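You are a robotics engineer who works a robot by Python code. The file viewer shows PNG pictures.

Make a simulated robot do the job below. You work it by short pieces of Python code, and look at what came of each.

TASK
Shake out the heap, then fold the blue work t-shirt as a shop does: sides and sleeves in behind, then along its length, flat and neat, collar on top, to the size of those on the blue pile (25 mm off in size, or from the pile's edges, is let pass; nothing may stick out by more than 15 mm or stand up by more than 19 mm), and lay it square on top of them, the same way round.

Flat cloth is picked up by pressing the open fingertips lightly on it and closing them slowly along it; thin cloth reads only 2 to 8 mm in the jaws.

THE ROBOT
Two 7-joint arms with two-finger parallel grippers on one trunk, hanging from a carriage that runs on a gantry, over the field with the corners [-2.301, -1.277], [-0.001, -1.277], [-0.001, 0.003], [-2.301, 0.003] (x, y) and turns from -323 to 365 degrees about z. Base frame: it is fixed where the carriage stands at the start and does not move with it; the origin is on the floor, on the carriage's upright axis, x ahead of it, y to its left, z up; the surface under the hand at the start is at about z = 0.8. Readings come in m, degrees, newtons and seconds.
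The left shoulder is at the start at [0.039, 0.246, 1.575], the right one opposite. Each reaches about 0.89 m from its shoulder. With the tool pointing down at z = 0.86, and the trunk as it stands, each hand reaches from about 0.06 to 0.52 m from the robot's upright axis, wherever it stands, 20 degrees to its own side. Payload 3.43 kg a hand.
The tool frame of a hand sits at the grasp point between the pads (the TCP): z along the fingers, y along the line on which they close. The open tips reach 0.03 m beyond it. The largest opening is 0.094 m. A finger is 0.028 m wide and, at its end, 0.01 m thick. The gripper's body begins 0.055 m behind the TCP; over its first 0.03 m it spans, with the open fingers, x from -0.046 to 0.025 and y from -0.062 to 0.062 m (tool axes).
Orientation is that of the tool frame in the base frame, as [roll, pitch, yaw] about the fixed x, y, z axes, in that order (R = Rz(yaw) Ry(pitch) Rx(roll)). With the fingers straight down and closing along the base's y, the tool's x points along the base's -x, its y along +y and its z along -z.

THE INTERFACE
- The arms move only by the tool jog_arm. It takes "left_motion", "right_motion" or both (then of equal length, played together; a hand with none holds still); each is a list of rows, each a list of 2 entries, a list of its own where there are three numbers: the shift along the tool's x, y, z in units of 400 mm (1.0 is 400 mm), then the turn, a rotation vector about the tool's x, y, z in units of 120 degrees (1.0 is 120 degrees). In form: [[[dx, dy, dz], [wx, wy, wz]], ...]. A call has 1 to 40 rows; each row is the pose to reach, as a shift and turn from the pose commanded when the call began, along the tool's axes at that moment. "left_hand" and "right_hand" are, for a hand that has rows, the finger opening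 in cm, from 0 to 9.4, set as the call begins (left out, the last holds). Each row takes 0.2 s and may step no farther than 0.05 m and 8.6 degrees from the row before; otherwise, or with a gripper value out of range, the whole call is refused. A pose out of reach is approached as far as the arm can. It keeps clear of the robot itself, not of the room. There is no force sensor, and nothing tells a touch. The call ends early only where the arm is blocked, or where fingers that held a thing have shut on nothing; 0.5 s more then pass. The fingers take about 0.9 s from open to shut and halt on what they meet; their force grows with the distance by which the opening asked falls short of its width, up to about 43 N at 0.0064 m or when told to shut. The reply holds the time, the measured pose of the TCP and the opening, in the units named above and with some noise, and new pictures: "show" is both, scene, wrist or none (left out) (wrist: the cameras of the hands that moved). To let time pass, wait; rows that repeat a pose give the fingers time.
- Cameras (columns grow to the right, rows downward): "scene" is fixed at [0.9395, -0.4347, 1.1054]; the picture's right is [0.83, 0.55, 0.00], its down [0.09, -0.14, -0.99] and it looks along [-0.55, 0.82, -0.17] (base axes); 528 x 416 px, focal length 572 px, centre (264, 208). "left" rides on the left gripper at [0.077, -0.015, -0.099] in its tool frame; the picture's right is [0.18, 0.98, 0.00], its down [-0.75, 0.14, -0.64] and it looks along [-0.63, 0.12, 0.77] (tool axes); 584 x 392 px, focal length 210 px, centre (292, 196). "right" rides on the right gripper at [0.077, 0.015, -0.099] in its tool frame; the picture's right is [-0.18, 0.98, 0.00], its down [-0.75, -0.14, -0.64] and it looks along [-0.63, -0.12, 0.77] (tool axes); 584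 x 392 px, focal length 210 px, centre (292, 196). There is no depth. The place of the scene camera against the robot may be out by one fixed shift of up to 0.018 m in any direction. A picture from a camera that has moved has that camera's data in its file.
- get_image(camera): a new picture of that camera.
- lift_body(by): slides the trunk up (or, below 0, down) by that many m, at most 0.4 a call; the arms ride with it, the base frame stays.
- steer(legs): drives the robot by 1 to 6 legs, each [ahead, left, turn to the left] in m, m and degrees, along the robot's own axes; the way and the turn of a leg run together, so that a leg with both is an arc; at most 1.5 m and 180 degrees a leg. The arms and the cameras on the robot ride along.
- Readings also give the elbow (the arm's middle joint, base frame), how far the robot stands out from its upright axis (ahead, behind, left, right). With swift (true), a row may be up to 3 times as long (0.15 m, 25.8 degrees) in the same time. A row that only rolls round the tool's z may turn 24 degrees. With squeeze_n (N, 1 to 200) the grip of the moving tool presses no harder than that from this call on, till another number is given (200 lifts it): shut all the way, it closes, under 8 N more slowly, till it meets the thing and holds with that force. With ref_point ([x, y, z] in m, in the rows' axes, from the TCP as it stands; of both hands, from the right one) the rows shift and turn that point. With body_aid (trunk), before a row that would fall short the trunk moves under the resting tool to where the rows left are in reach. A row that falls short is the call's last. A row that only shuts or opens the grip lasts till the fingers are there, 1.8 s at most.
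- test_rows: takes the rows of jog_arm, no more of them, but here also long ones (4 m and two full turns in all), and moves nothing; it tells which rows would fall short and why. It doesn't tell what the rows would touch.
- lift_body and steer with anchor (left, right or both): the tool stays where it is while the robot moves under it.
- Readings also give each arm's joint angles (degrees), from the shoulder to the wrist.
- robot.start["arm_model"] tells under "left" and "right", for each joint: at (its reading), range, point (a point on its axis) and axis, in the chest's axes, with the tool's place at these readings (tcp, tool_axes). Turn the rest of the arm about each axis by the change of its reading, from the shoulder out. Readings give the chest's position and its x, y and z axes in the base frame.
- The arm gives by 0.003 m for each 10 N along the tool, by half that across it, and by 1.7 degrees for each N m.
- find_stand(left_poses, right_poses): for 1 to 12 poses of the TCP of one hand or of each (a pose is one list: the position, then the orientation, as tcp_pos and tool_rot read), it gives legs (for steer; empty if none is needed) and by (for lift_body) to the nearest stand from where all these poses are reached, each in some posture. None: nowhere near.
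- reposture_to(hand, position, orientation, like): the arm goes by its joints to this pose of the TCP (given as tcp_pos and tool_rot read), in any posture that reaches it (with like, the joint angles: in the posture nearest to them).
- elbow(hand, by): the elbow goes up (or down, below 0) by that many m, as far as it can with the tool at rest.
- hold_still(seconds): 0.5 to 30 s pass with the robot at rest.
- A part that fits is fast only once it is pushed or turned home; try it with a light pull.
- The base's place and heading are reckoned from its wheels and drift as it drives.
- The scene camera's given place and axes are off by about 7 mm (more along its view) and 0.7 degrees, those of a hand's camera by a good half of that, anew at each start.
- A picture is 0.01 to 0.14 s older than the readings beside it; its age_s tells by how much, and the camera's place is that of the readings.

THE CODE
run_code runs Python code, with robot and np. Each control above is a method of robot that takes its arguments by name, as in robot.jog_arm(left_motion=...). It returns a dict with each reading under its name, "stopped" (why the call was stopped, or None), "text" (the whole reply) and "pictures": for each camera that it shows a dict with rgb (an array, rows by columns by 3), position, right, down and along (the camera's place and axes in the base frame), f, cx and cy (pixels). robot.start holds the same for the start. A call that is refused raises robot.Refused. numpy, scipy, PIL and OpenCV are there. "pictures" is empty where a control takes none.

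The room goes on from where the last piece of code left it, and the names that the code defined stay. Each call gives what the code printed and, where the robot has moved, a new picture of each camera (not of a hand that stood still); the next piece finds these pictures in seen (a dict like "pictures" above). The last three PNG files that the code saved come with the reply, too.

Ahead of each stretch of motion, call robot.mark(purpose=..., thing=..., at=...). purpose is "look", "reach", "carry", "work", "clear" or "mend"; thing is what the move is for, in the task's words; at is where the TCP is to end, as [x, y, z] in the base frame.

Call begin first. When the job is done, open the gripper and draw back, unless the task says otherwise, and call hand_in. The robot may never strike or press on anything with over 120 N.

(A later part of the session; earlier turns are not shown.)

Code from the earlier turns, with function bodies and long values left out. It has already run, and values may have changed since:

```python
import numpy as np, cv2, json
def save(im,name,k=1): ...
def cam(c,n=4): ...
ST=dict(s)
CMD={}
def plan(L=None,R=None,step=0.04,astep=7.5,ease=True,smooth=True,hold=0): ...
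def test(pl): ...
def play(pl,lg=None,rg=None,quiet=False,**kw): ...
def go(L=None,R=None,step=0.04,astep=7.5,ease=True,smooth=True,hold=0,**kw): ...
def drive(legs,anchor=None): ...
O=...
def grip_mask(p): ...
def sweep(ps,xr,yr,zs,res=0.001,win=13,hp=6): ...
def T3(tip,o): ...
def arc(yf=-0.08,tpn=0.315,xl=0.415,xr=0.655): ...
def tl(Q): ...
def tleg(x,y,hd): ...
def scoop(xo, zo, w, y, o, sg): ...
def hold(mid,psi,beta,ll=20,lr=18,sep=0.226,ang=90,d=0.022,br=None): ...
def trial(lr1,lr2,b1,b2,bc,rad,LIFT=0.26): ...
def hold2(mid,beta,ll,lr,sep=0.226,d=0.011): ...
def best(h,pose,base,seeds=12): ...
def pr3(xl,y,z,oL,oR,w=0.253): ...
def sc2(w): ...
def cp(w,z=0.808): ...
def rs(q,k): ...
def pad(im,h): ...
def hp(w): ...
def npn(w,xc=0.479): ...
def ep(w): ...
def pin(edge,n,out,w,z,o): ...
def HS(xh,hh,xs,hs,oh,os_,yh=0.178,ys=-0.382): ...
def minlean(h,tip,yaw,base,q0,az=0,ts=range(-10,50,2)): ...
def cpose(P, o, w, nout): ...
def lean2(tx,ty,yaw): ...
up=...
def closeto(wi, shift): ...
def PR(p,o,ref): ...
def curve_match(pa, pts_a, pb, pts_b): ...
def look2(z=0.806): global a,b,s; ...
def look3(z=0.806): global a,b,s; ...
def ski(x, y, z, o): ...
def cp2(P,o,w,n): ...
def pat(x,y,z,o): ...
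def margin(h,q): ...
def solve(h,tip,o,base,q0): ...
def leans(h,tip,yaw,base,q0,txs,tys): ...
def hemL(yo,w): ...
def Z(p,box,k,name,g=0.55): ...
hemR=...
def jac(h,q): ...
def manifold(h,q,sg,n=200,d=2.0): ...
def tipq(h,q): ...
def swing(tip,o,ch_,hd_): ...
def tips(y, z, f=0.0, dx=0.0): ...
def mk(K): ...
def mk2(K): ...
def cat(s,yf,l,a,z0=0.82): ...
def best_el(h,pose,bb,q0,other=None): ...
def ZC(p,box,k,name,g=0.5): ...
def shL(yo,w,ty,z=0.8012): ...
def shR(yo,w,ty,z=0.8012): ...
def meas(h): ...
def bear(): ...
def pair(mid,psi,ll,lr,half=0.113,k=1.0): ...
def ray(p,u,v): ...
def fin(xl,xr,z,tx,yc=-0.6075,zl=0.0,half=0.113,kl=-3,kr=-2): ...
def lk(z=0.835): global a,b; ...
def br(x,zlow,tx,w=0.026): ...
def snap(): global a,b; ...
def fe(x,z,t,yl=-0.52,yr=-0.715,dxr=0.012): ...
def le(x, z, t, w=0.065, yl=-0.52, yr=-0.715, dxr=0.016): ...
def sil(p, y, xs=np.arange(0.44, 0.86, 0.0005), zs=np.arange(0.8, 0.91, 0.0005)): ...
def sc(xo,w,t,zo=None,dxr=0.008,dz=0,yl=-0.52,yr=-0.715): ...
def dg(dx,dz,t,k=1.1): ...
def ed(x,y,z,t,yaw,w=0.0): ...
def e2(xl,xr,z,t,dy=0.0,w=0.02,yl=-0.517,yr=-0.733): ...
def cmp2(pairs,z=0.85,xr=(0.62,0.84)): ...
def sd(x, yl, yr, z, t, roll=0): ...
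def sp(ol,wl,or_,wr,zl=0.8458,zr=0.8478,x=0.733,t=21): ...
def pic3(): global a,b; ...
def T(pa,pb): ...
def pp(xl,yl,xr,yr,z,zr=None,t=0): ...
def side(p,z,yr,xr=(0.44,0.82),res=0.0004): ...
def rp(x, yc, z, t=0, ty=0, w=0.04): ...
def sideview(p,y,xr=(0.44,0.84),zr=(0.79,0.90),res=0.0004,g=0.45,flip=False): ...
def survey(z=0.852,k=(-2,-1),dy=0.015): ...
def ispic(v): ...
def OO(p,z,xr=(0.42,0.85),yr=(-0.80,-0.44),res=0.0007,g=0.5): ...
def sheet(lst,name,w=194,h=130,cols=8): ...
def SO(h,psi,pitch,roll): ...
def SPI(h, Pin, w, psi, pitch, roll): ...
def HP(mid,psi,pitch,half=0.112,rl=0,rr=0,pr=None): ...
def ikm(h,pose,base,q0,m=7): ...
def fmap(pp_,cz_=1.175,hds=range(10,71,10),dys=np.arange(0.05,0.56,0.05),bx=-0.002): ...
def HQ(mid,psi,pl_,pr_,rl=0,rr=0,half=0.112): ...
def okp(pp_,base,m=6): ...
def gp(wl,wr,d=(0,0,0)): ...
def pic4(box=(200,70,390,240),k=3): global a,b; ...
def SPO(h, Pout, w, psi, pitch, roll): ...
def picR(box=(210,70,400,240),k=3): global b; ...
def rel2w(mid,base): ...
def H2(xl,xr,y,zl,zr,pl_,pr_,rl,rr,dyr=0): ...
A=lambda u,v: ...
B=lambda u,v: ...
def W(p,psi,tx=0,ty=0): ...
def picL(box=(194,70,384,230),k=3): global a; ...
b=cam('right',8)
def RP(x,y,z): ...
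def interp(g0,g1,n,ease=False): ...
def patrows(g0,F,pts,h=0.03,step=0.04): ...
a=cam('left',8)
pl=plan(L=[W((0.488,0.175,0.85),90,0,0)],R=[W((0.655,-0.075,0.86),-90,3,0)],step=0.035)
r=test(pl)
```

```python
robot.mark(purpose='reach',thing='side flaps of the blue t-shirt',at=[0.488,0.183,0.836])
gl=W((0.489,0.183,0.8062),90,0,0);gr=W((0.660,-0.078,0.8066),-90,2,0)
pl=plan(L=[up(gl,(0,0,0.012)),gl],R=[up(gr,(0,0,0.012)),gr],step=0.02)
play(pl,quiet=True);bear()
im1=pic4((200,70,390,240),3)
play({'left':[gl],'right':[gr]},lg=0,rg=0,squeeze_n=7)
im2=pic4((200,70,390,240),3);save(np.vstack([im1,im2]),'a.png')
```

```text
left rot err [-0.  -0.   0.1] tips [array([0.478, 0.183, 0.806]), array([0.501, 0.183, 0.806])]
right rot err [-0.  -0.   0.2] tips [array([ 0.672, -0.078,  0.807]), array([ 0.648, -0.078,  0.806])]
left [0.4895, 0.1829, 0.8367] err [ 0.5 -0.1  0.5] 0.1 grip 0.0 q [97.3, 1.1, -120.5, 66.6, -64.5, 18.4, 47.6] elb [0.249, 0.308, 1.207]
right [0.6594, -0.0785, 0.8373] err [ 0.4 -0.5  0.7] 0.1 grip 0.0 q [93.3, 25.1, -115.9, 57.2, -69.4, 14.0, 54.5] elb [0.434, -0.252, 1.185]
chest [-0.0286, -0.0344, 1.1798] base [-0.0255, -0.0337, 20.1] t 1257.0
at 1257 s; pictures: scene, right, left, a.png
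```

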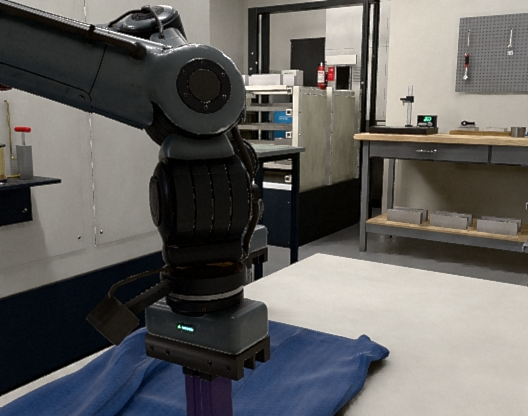

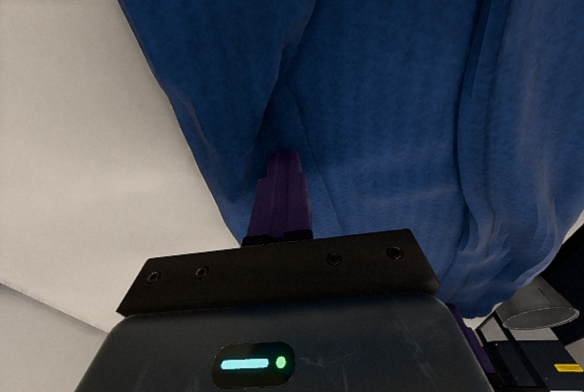

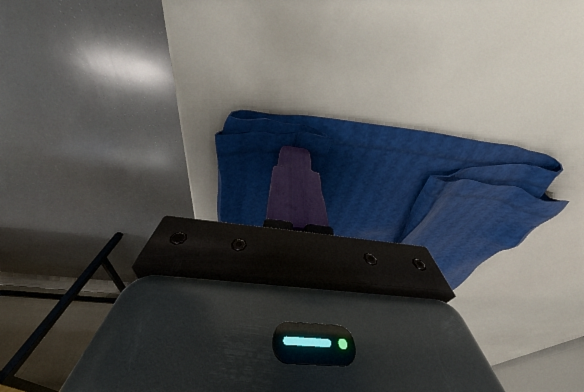

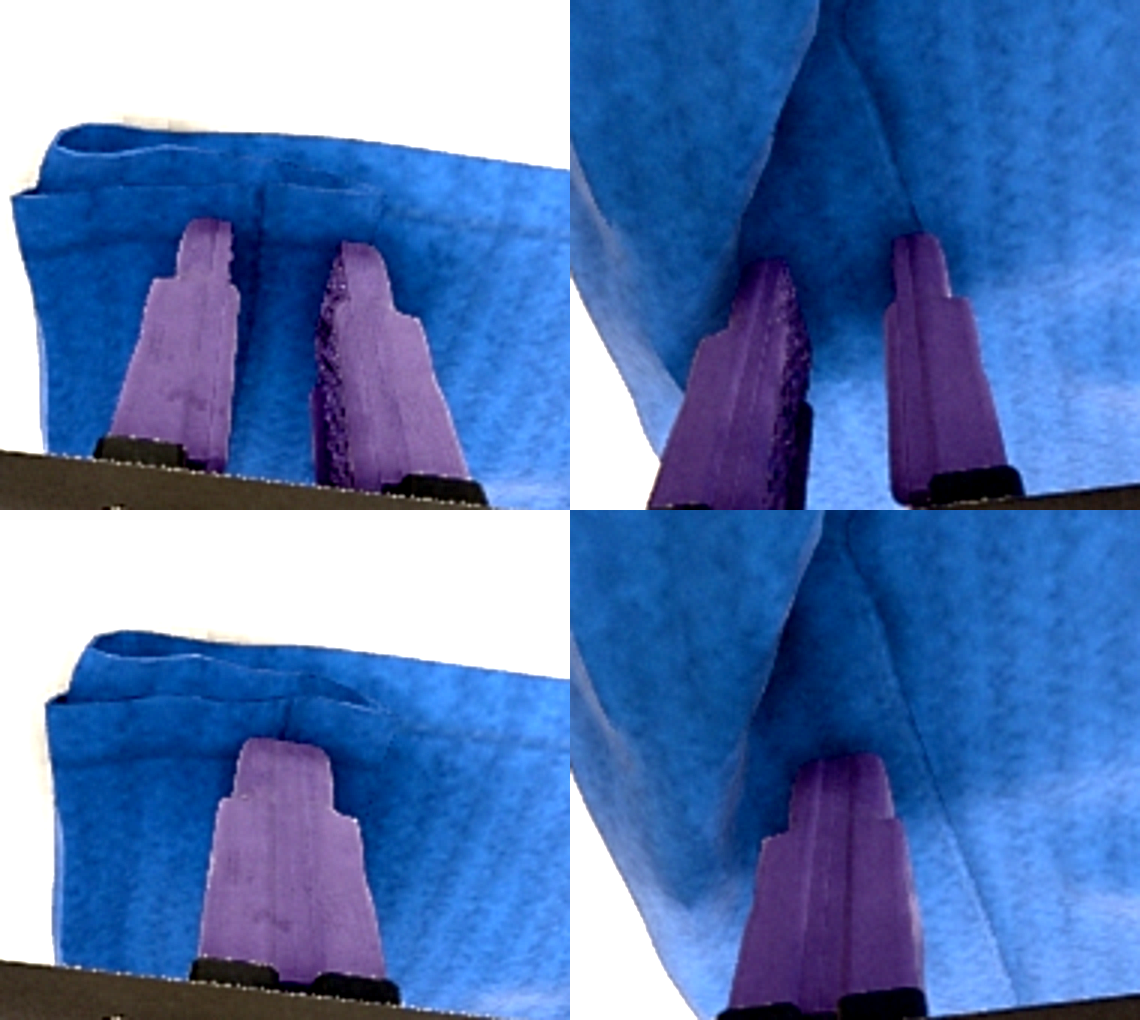

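```python
robot.mark(purpose='mend',thing='side flaps of the blue t-shirt, pinched again',at=[0.502,0.183,0.834])
gl=W((0.502,0.183,0.8045),90,-3,0);gr=W((0.645,-0.078,0.8046),-90,3,0)
play({'left':[up(CMD['left'],(0,0,0.012)),up(gl,(0,0,0.02)),up(gl,(0,0,0.02))],'right':[up(CMD['right'],(0,0,0.012)),up(gr,(0,0,0.02)),up(gr,(0,0,0.02))]},quiet=True)
play({'left':[up(gl,(0,0,0.02))]*2+[up(gl,(0,0,0.012)),up(gl,(0,0,0.004)),gl],'right':[up(gr,(0,0,0.02))]*2+[up(gr,(0,0,0.012)),up(gr,(0,0,0.004)),gr]},lg=2.8,rg=2.8,squeeze_n=15,quiet=True);bear()
im1=pic4((200,70,390,240),3);save(im1,'a.png')
```

```text
left rot err [-0.1 -0.   0.1] tips [array([0.488, 0.183, 0.805]), array([0.516, 0.183, 0.804])]
right rot err [ 0.1 -0.2  0.2] tips [array([ 0.659, -0.078,  0.805]), array([ 0.631, -0.078,  0.804])]
at 1260 s; pictures: scene, right, left, a.png
```

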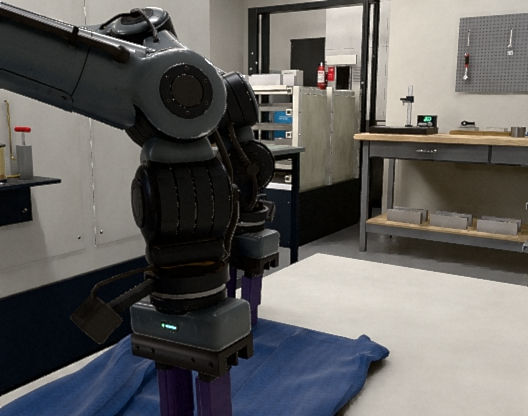

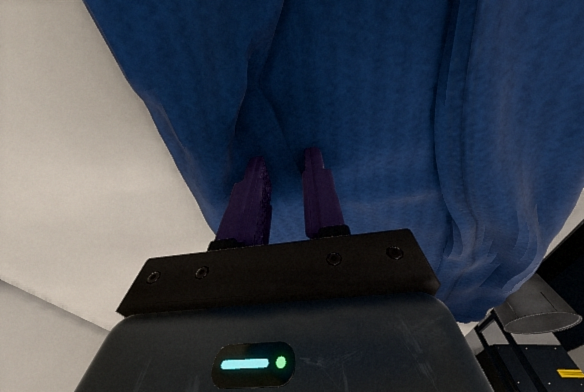

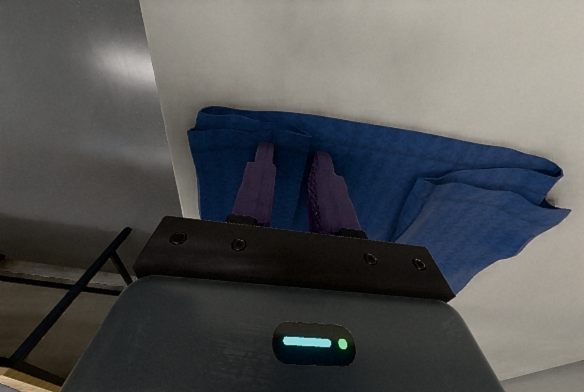

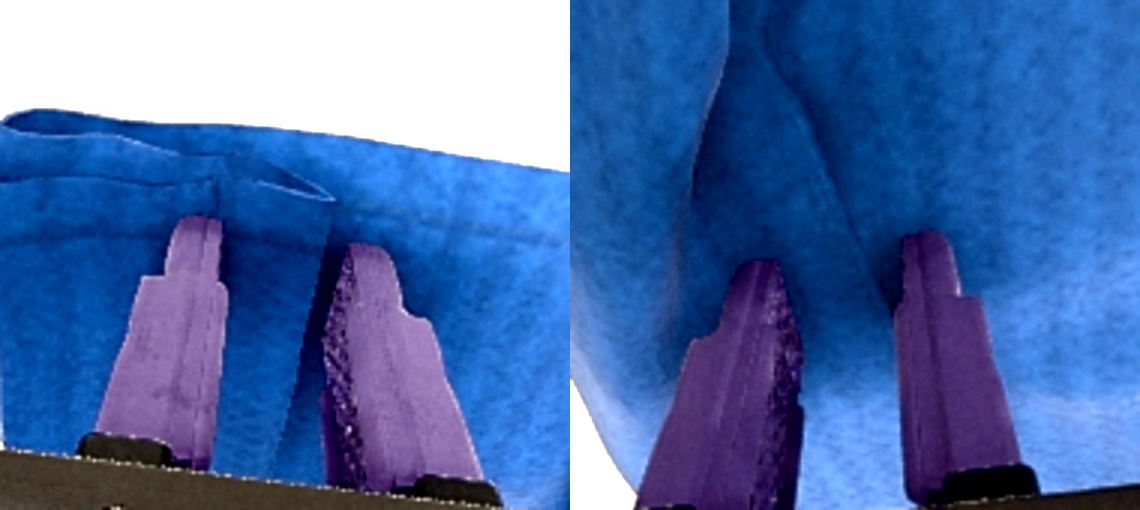

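```python
play({'left':[gl],'right':[up(gr,(0,0,-0.0005))]},lg=0,rg=0,squeeze_n=7)
im2=pic4((200,70,390,240),3);save(im2,'a.png')
```

```text
left [0.504, 0.1828, 0.8354] err [ 0.4 -0.2  0.9] 0.1 grip 0.0024 q [95.3, -4.4, -123.2, 55.4, -66.7, 25.0, 42.5] elb [0.257, 0.277, 1.198]
right [0.6444, -0.0782, 0.8345] err [ 1.  -0.2  0.4] 0.3 grip 0.0026 q [93.4, 27.9, -115.2, 64.3, -68.2, 10.0, 58.3] elb [0.434, -0.269, 1.189]
chest [-0.0283, -0.0343, 1.1839] base [-0.0255, -0.0337, 20.1] t 1263.7
at 1264 s; pictures: scene, right, left, a.png
```

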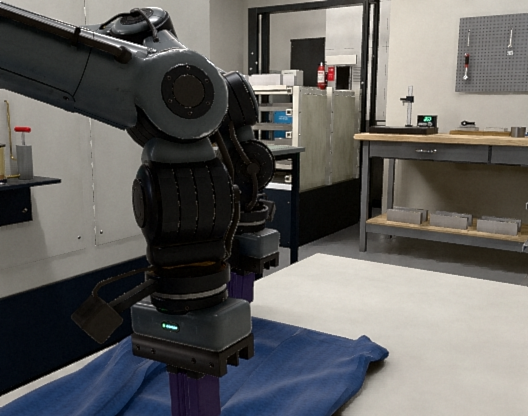

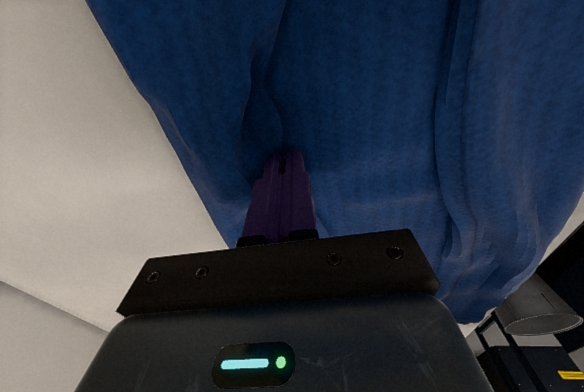

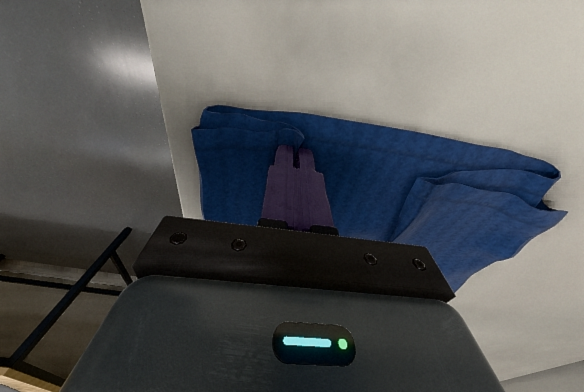

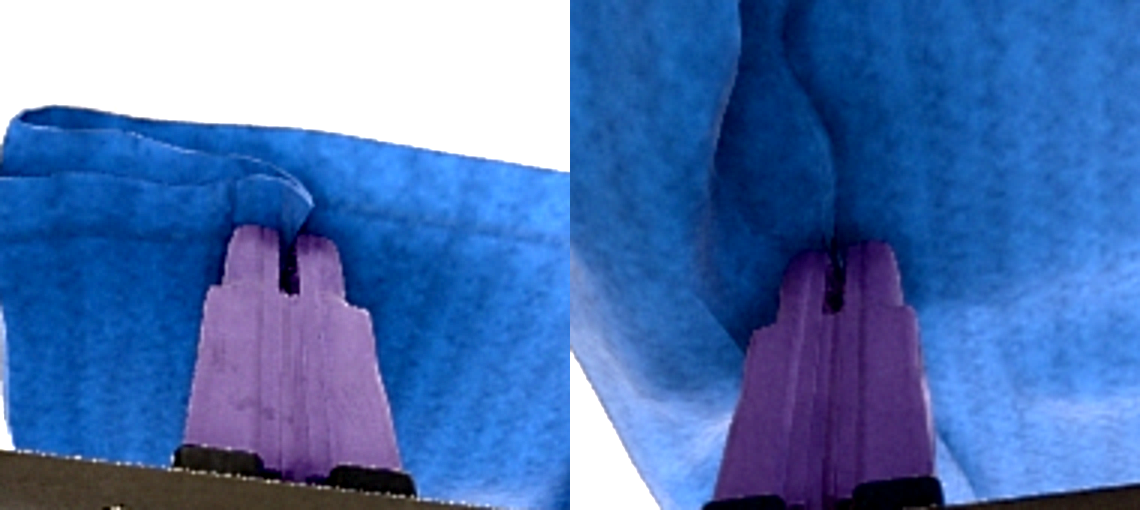

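```python
robot.mark(purpose='work',thing='sides of the blue t-shirt, folded further in',at=[0.545,0.183,0.855])
pl=plan(L=[W((0.508,0.183,0.835),90,0,0),W((0.53,0.184,0.843),90,4,0),W((0.547,0.184,0.826),90,6,0)],
        R=[W((0.64,-0.078,0.832),-90,0,0),W((0.622,-0.078,0.84),-90,-3,0),W((0.61,-0.078,0.826),-90,-5,0)],step=0.014)
r=test(pl)
if 'every row' in r['text']:
    play(pl,lg=0,rg=0,squeeze_n=15); snap();s=cam('scene',3)
    O(b,'a.png',xr=(0.40,0.78),yr=(-0.22,0.25),res=0.0005,z=0.808)
    O(a,'b.png',xr=(0.40,0.78),yr=(-0.1,0.3),res=0.0005,z=0.808);Z(s,(0,200,528,416),2,'c.png')
```

```text
7 rows: every row is in reach
left [0.5433, 0.1838, 0.856] err [-0.6 -0.2  0.2] 0.1 grip 0.0024 q [96.7, -3.3, -121.1, 55.3, -62.2, 19.0, 43.2] elb [0.256, 0.283, 1.206]
right [0.6124, -0.0781, 0.8563] err [-0.2 -0.1  0.4] 0.2 grip 0.0026 q [97.1, 27.6, -117.6, 66.6, -72.4, 19.5, 59.7] elb [0.433, -0.268, 1.207]
chest [-0.0288, -0.0343, 1.1829] base [-0.0255, -0.0337, 20.1] t 1265.6
at 1266 s; pictures: scene, right, left, a.png, b.png, c.png
```

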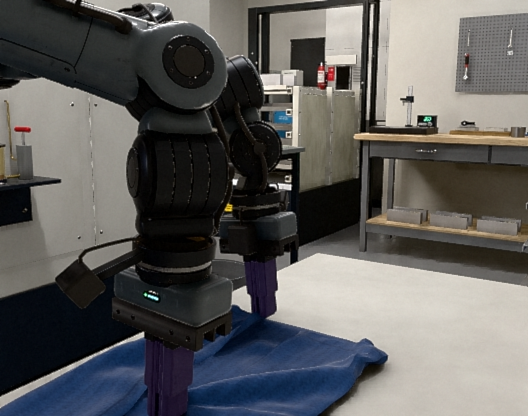

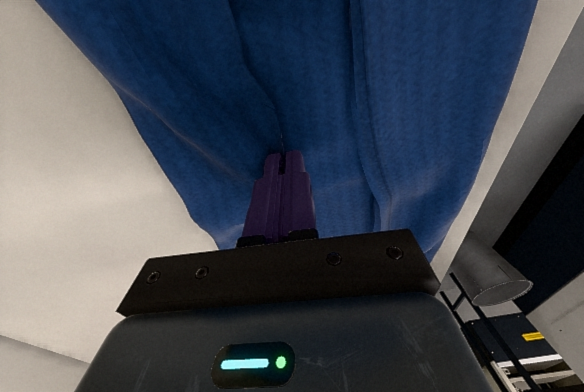

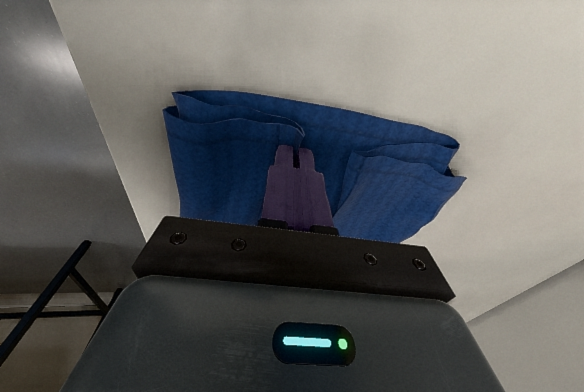

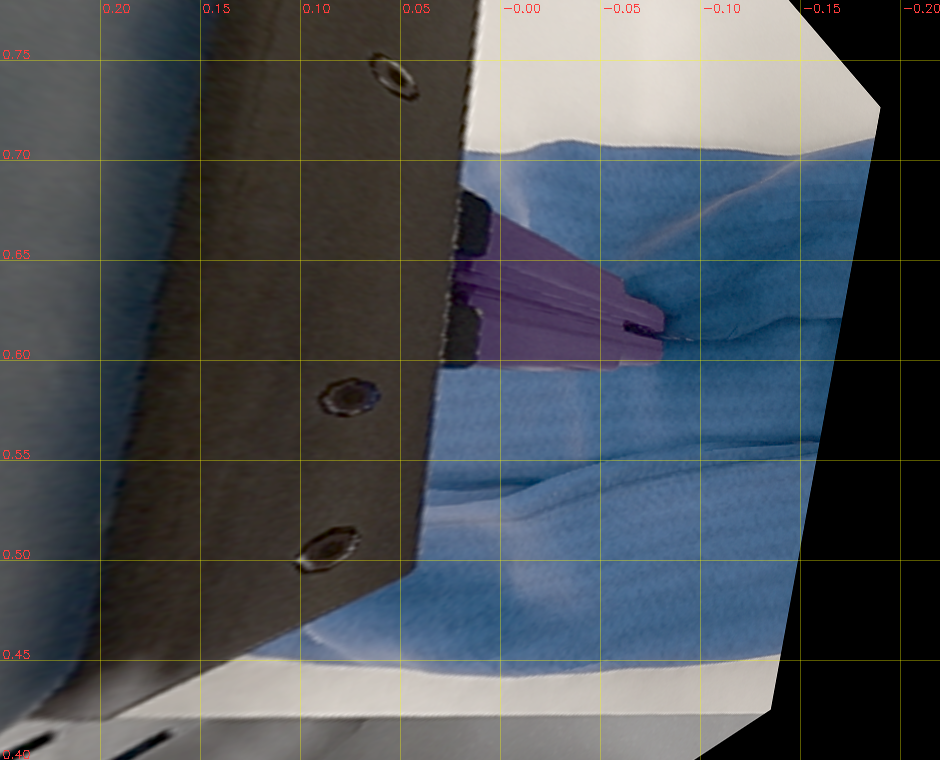

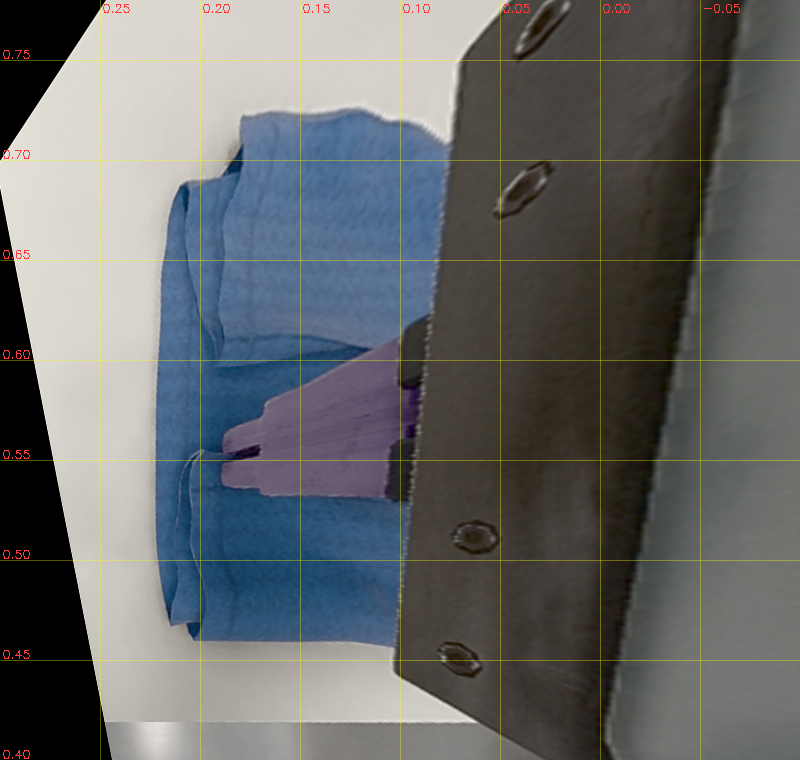

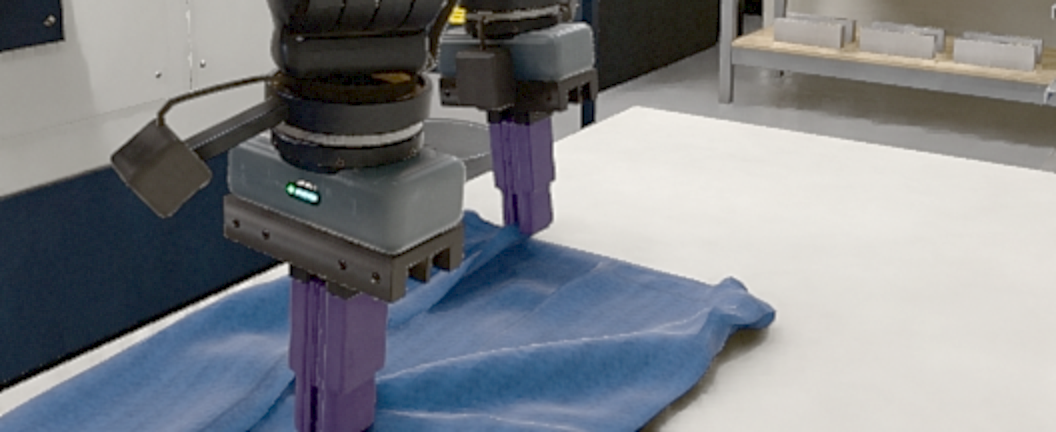

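```python
gl=W((0.549,0.184,0.811),90,6,0);gr=W((0.614,-0.078,0.811),-90,-4,0)
go(L=[gl],R=[gr],step=0.012,quiet=True)
robot.mark(purpose='clear',thing='sides of the blue t-shirt',at=[0.53,0.10,0.96])
play({'left':[gl,gl,up(gl,(0.001,0,0.004))],'right':[gr,gr,up(gr,(-0.001,0,0.004))]},lg=2.8,rg=2.8,quiet=True)
pl=plan(L=[up(gl,(0.002,0,0.04)),W((0.53,0.07,0.93),90,0,0)],R=[up(gr,(-0.002,0,0.04)),W((0.63,-0.11,0.94),-90,5,8)],step=0.035)
r=test(pl)
if 'every row' in r['text']:
    play(pl); snap();s=cam('scene',3)
    O(b,'a.png',xr=(0.40,0.78),yr=(-0.25,0.25),res=0.0005,z=0.808)
    O(a,'b.png',xr=(0.40,0.78),yr=(-0.2,0.3),res=0.0005,z=0.808);Z(s,(0,200,528,416),2,'c.png')
```

```text
7 rows: every row is in reach
left [0.5302, 0.07, 0.9603] err [0.2 0.  0.3] 0.2 grip 0.0286 q [107.6, -19.8, -122.6, 46.6, -72.1, 38.0, 47.5] elb [0.2541, 0.1831, 1.261]
right [0.6278, -0.1139, 0.9698] err [0.4 0.3 0.2] 0.4 grip 0.0277 q [111.4, 42.0, -116.5, 83.4, -70.7, 16.6, 61.9] elb [0.406, -0.356, 1.269]
chest [-0.0286, -0.0344, 1.183] base [-0.0255, -0.0337, 20.1] t 1270.0
at 1270 s; pictures: scene, right, left, a.png, b.png, c.png
```

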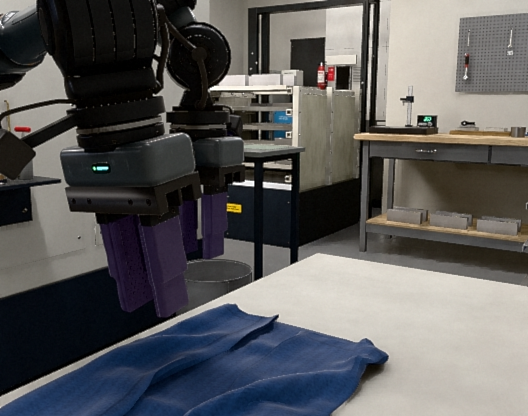

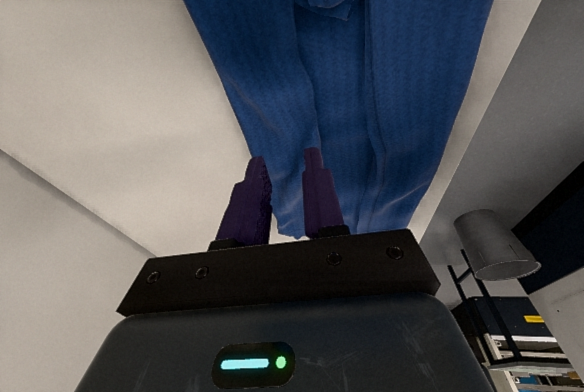

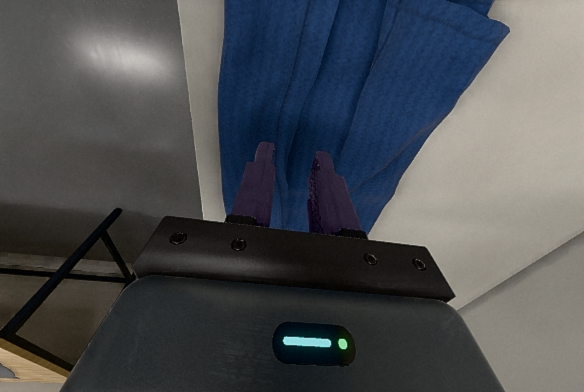

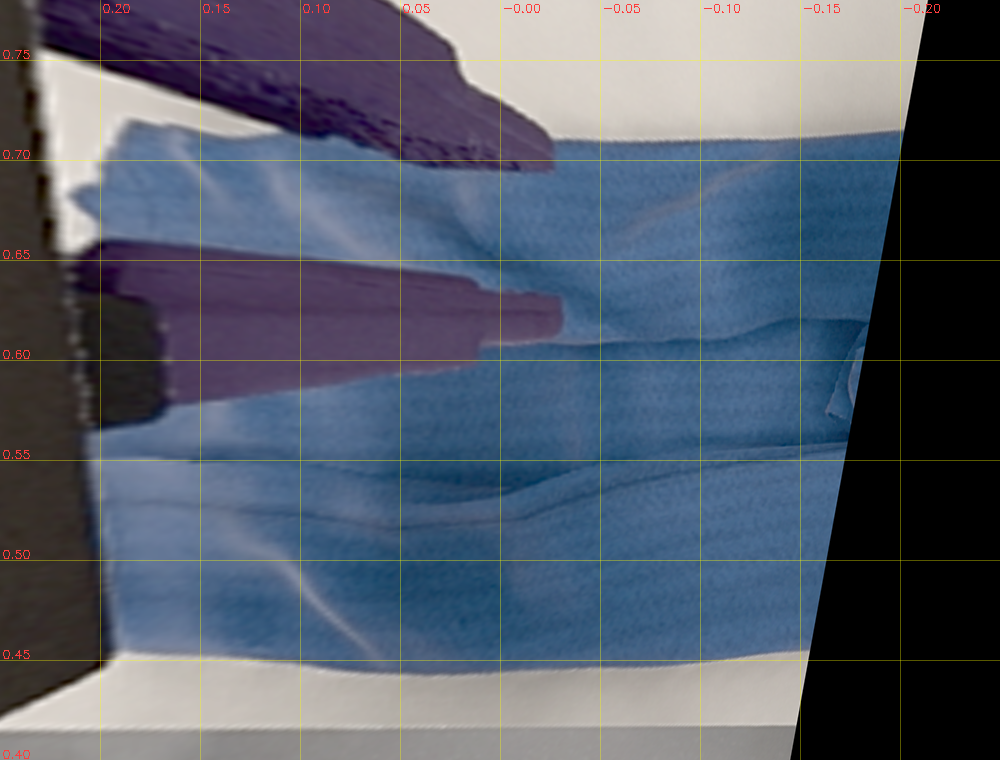

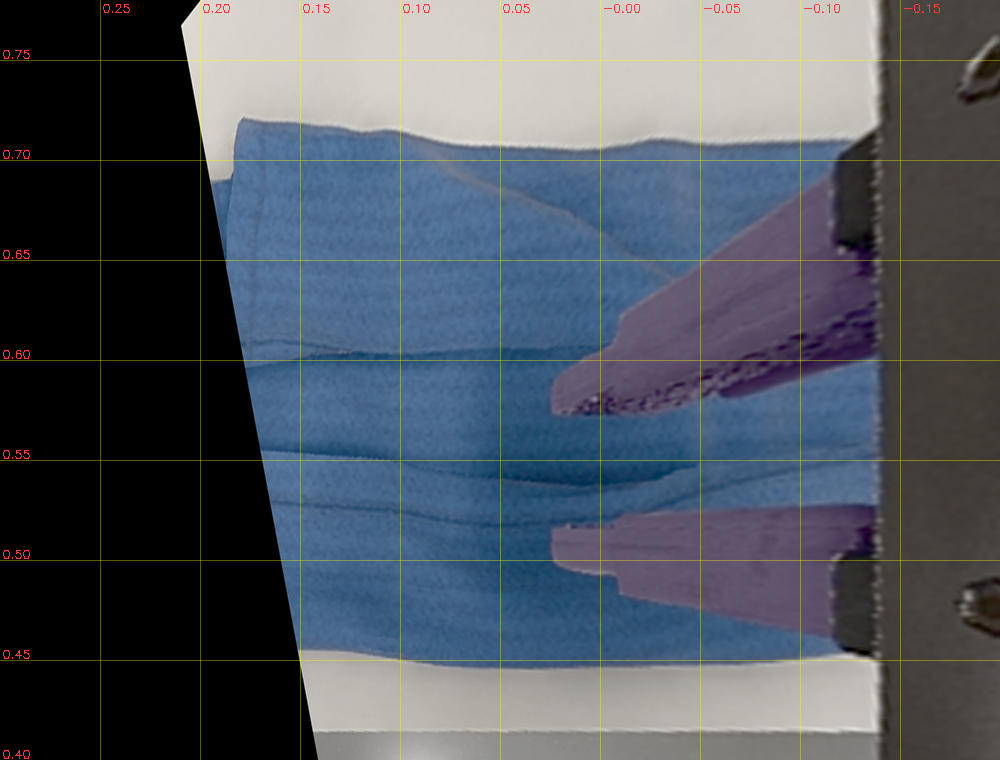

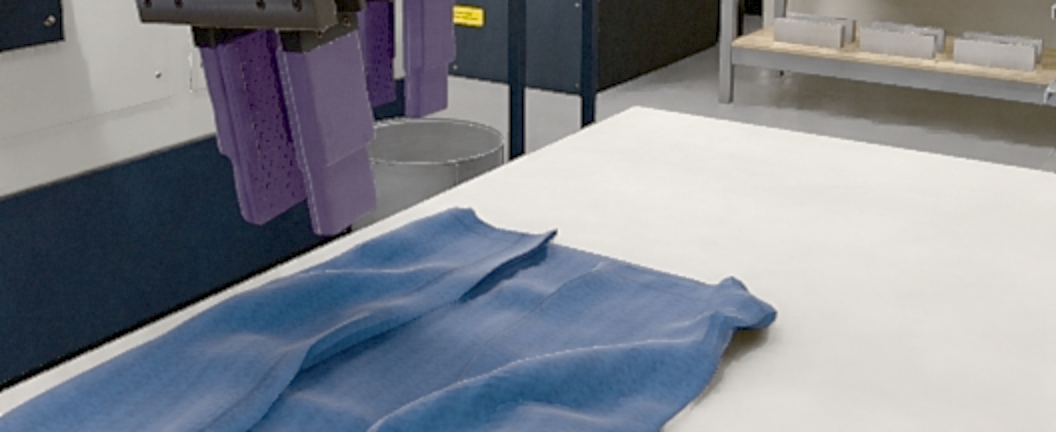

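```python
robot.mark(purpose='reach',thing='near side flap of the blue t-shirt',at=[0.53,0.005,0.87])
pl=plan(L=[W((0.50,0.17,0.93),120,3,2),W((0.485,0.225,0.91),150,6,0)],R=[W((0.58,-0.06,0.92),-90,1,4),W((0.531,0.005,0.845),-90,-3,0)],step=0.035)
r=test(pl)
if 'every row' in r['text']:
    play(pl,rg=3.2); snap();s=cam('scene',3)
    O(b,'a.png',xr=(0.42,0.66),yr=(-0.12,0.14),res=0.0004,z=0.812)
    Z(a,(100,0,484,250),3,'b.png');Z(s,(0,200,528,416),2,'c.png')
```

```text
10 rows: every row is in reach
left [0.4825, 0.2244, 0.9402] err [ 0.6 -0.6  0.4] 0.2 grip 0.0286 q [105.9, 13.5, -112.0, 80.0, -70.4, 14.1, 106.9] elb [0.213, 0.371, 1.264]
right [0.5326, 0.0046, 0.8745] err [ 0.  -0.4 -0.5] 0.4 grip 0.0317 q [100.4, 23.6, -115.2, 83.7, -70.8, 14.4, 80.1] elb [0.431, -0.245, 1.228]
chest [-0.0285, -0.0346, 1.1832] base [-0.0255, -0.0337, 20.1] t 1272.5
at 1273 s; pictures: scene, right, left, a.png, b.png, c.png
```

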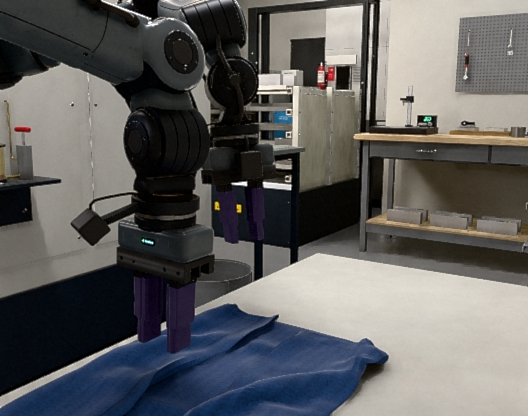

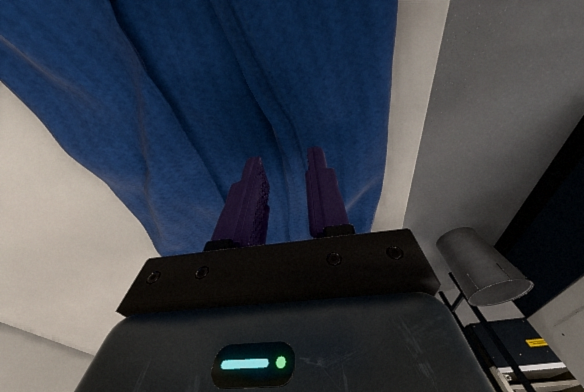

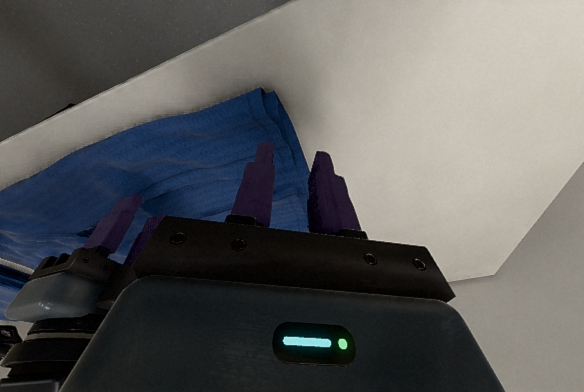

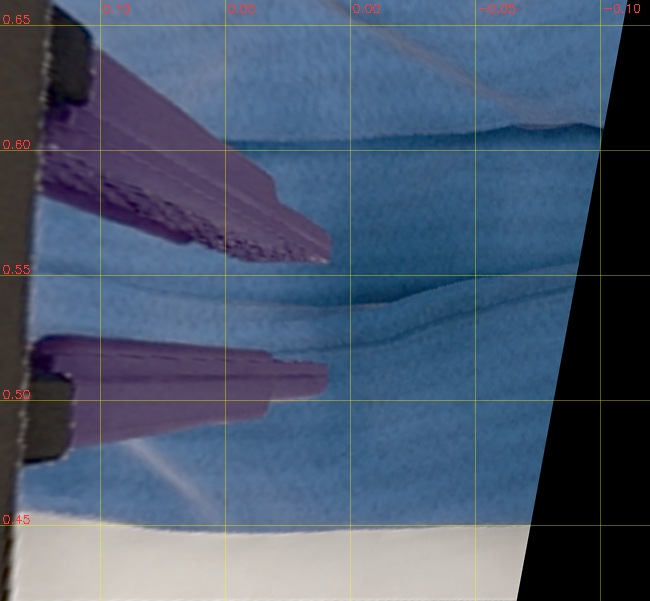

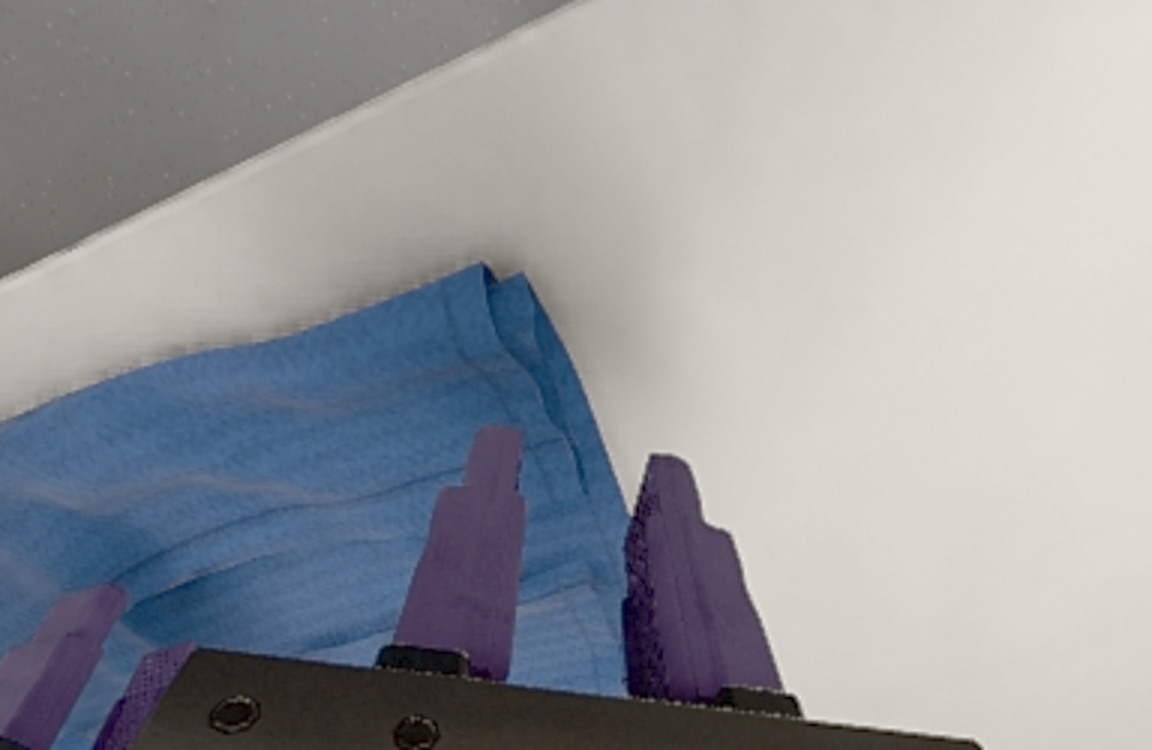

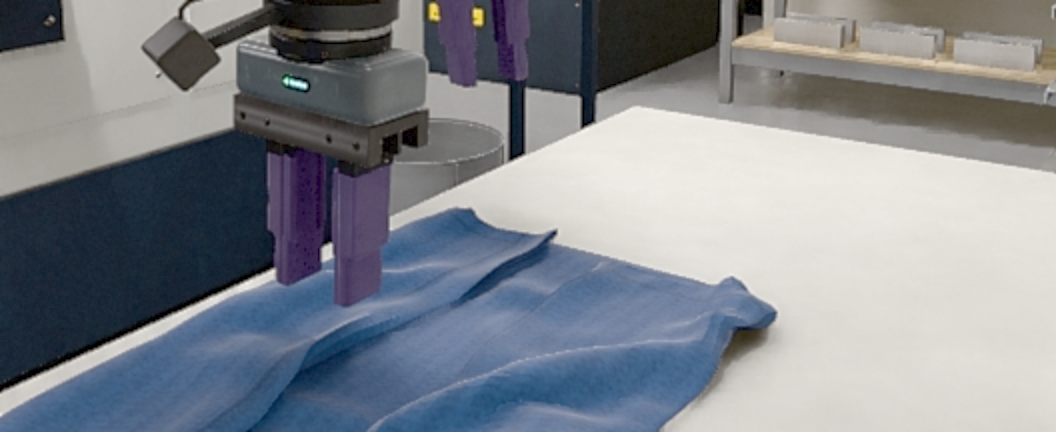

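```python
gr=W((0.536,0.005,0.8047),-90,-3,0)
go(R=[up(gr,(0,0,0.012)),gr],step=0.015,quiet=True);bear()
im1=picR()
play({'right':[gr]},rg=0,squeeze_n=7)
save(np.hstack([im1,picR()]),'a.png')
```

```text
left rot err [-0.05  0.14 -0.17] tips [array([0.478, 0.212, 0.91 ]), array([0.493, 0.237, 0.911])]
right rot err [-0.1 -0.2 -0.1] tips [array([0.552, 0.005, 0.804]), array([0.52 , 0.005, 0.806])]
left [0.4825, 0.2247, 0.9404] err [ 0.6 -0.3  0.6] 0.2 grip 0.0286 q [106.0, 13.5, -112.1, 80.0, -70.4, 14.2, 106.9] elb [0.213, 0.371, 1.264]
right [0.5373, 0.0048, 0.8358] err [-0.3 -0.2  1.1] 0.1 grip 0.0031 q [96.2, 22.4, -116.3, 79.8, -68.1, 12.7, 78.2] elb [0.433, -0.237, 1.205]
chest [-0.0286, -0.0344, 1.1832] base [-0.0255, -0.0337, 20.1] t 1275.9
at 1276 s; pictures: scene, right, a.png
```

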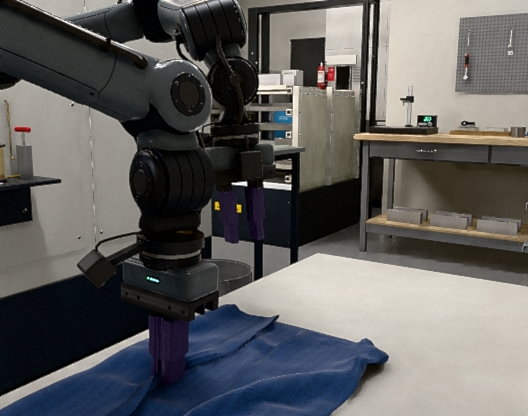

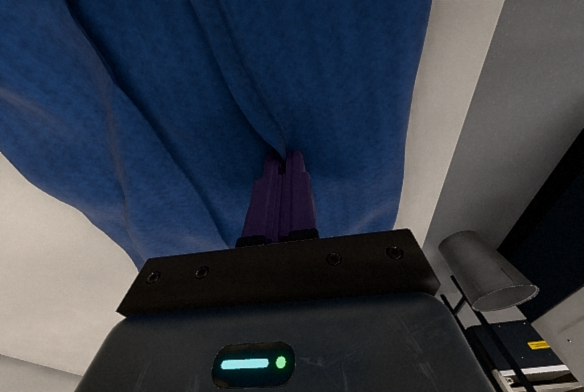

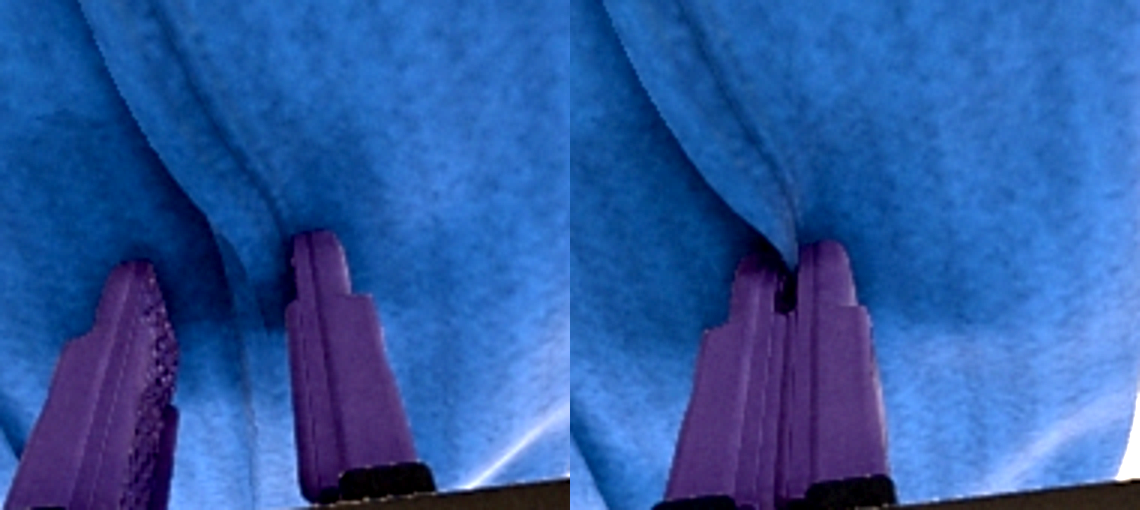

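```python
robot.mark(purpose='work',thing='near side of the blue t-shirt, folded further in',at=[0.546,0.005,0.841])
go(R=[W((0.54,0.005,0.822),-90,0,0),W((0.548,0.005,0.811),-90,3,0)],step=0.01,rg=0,squeeze_n=12)
snap()
O(b,'a.png',xr=(0.40,0.74),yr=(-0.12,0.2),res=0.0004,z=0.81)
```

```text
left [0.4824, 0.2247, 0.9404] err [ 0.5 -0.3  0.6] 0.2 grip 0.0286 q [106.0, 13.5, -112.1, 80.0, -70.4, 14.2, 106.9] elb [0.213, 0.371, 1.264]
right [0.5467, 0.0046, 0.8417] err [ 0.3 -0.4  0.7] 0.2 grip 0.0026 q [97.2, 23.6, -116.2, 83.4, -67.1, 6.3, 80.5] elb [0.433, -0.244, 1.21]
chest [-0.0286, -0.0344, 1.1832] base [-0.0255, -0.0337, 20.1] t 1277.5
at 1278 s; pictures: scene, right, a.png
```

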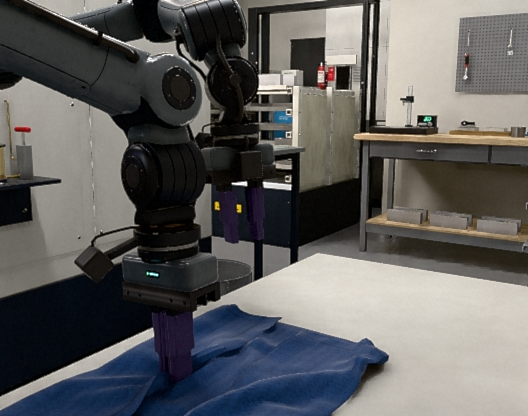

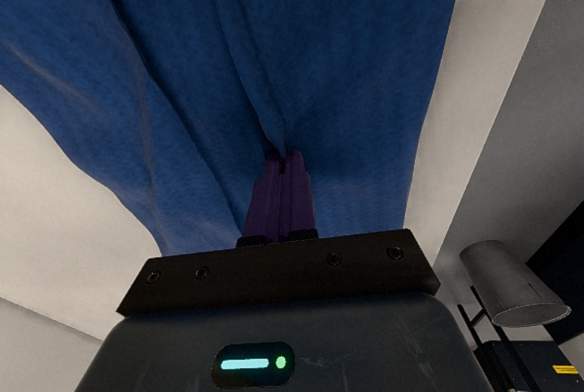

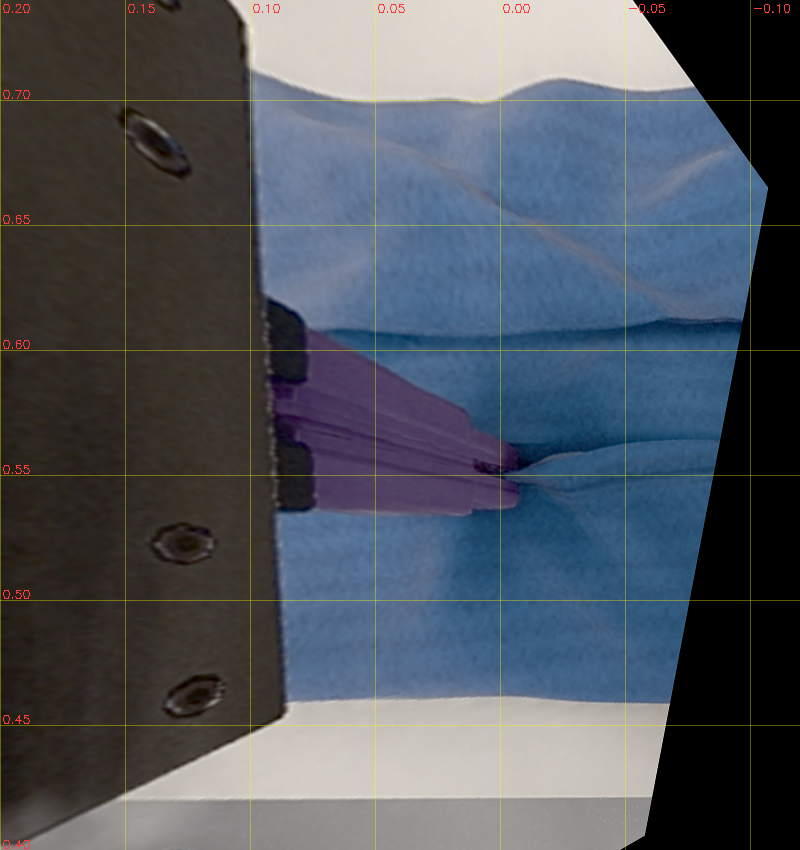

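```python
robot.mark(purpose='clear',thing='near side of the blue t-shirt',at=[0.62,0.04,0.95])
gr=W((0.546,0.005,0.810),-90,3,0)
play({'right':[gr,gr,up(gr,(0.002,0,0.004))]},rg=2.8,quiet=True)
pl=plan(R=[up(gr,(0.004,0,0.035)),W((0.62,0.03,0.92),-65,8,3)],step=0.035)
r=test(pl)
if 'every row' in r['text']:
    play(pl); snap();s=cam('scene',3)
    O(b,'a.png',xr=(0.40,0.78),yr=(-0.15,0.3),res=0.0005,z=0.808)
    O(a,'b.png',xr=(0.40,0.78),yr=(-0.15,0.3),res=0.0005,z=0.808)
QL0=np.array(ST['left_joint angles']);QR0=np.array(ST['right_joint angles'])
for hd in (30,34,38,42):
  for bx in (-0.012,):
    base=(bx,-0.005,hd,1.18)
    print(hd,[[okp((W((0.478,y,0.802),180,tl,-6),W((0.685,y,0.802),0,tr,-6)),base) for y in (0.19,0.22,0.25)] for tl,tr in ((3,8),(6,12),(10,16))])
```

```text
6 rows: every row is in reach
left [0.4824, 0.2247, 0.9404] err [ 0.5 -0.3  0.6] 0.2 grip 0.0286 q [106.0, 13.4, -112.0, 80.0, -70.5, 14.2, 106.9] elb [0.213, 0.371, 1.264]
right [0.6164, 0.0287, 0.9497] err [0.6 0.3 0. ] 0.1 grip 0.0275 q [108.2, 18.9, -118.9, 72.5, -67.8, 16.4, 49.8] elb [0.421, -0.221, 1.272]
chest [-0.0287, -0.0344, 1.183] base [-0.0255, -0.0337, 20.1] t 1280.4
30 [['r', 'r', 'r'], ['r', 'r', 'r'], ['2', 'r', 'r']]
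34 [['r', 'r', 'r'], ['2', 'r', 'r'], ['3', 'r', 'r']]
38 [['2', 'r', 'r'], ['3', '2', 'r'], ['5', '4', 'r']]
42 [['l', 'l', 'lr'], ['l', '3', '2'], ['5', '5', '4']]
at 1280 s; pictures: scene, right, a.png, b.png
```

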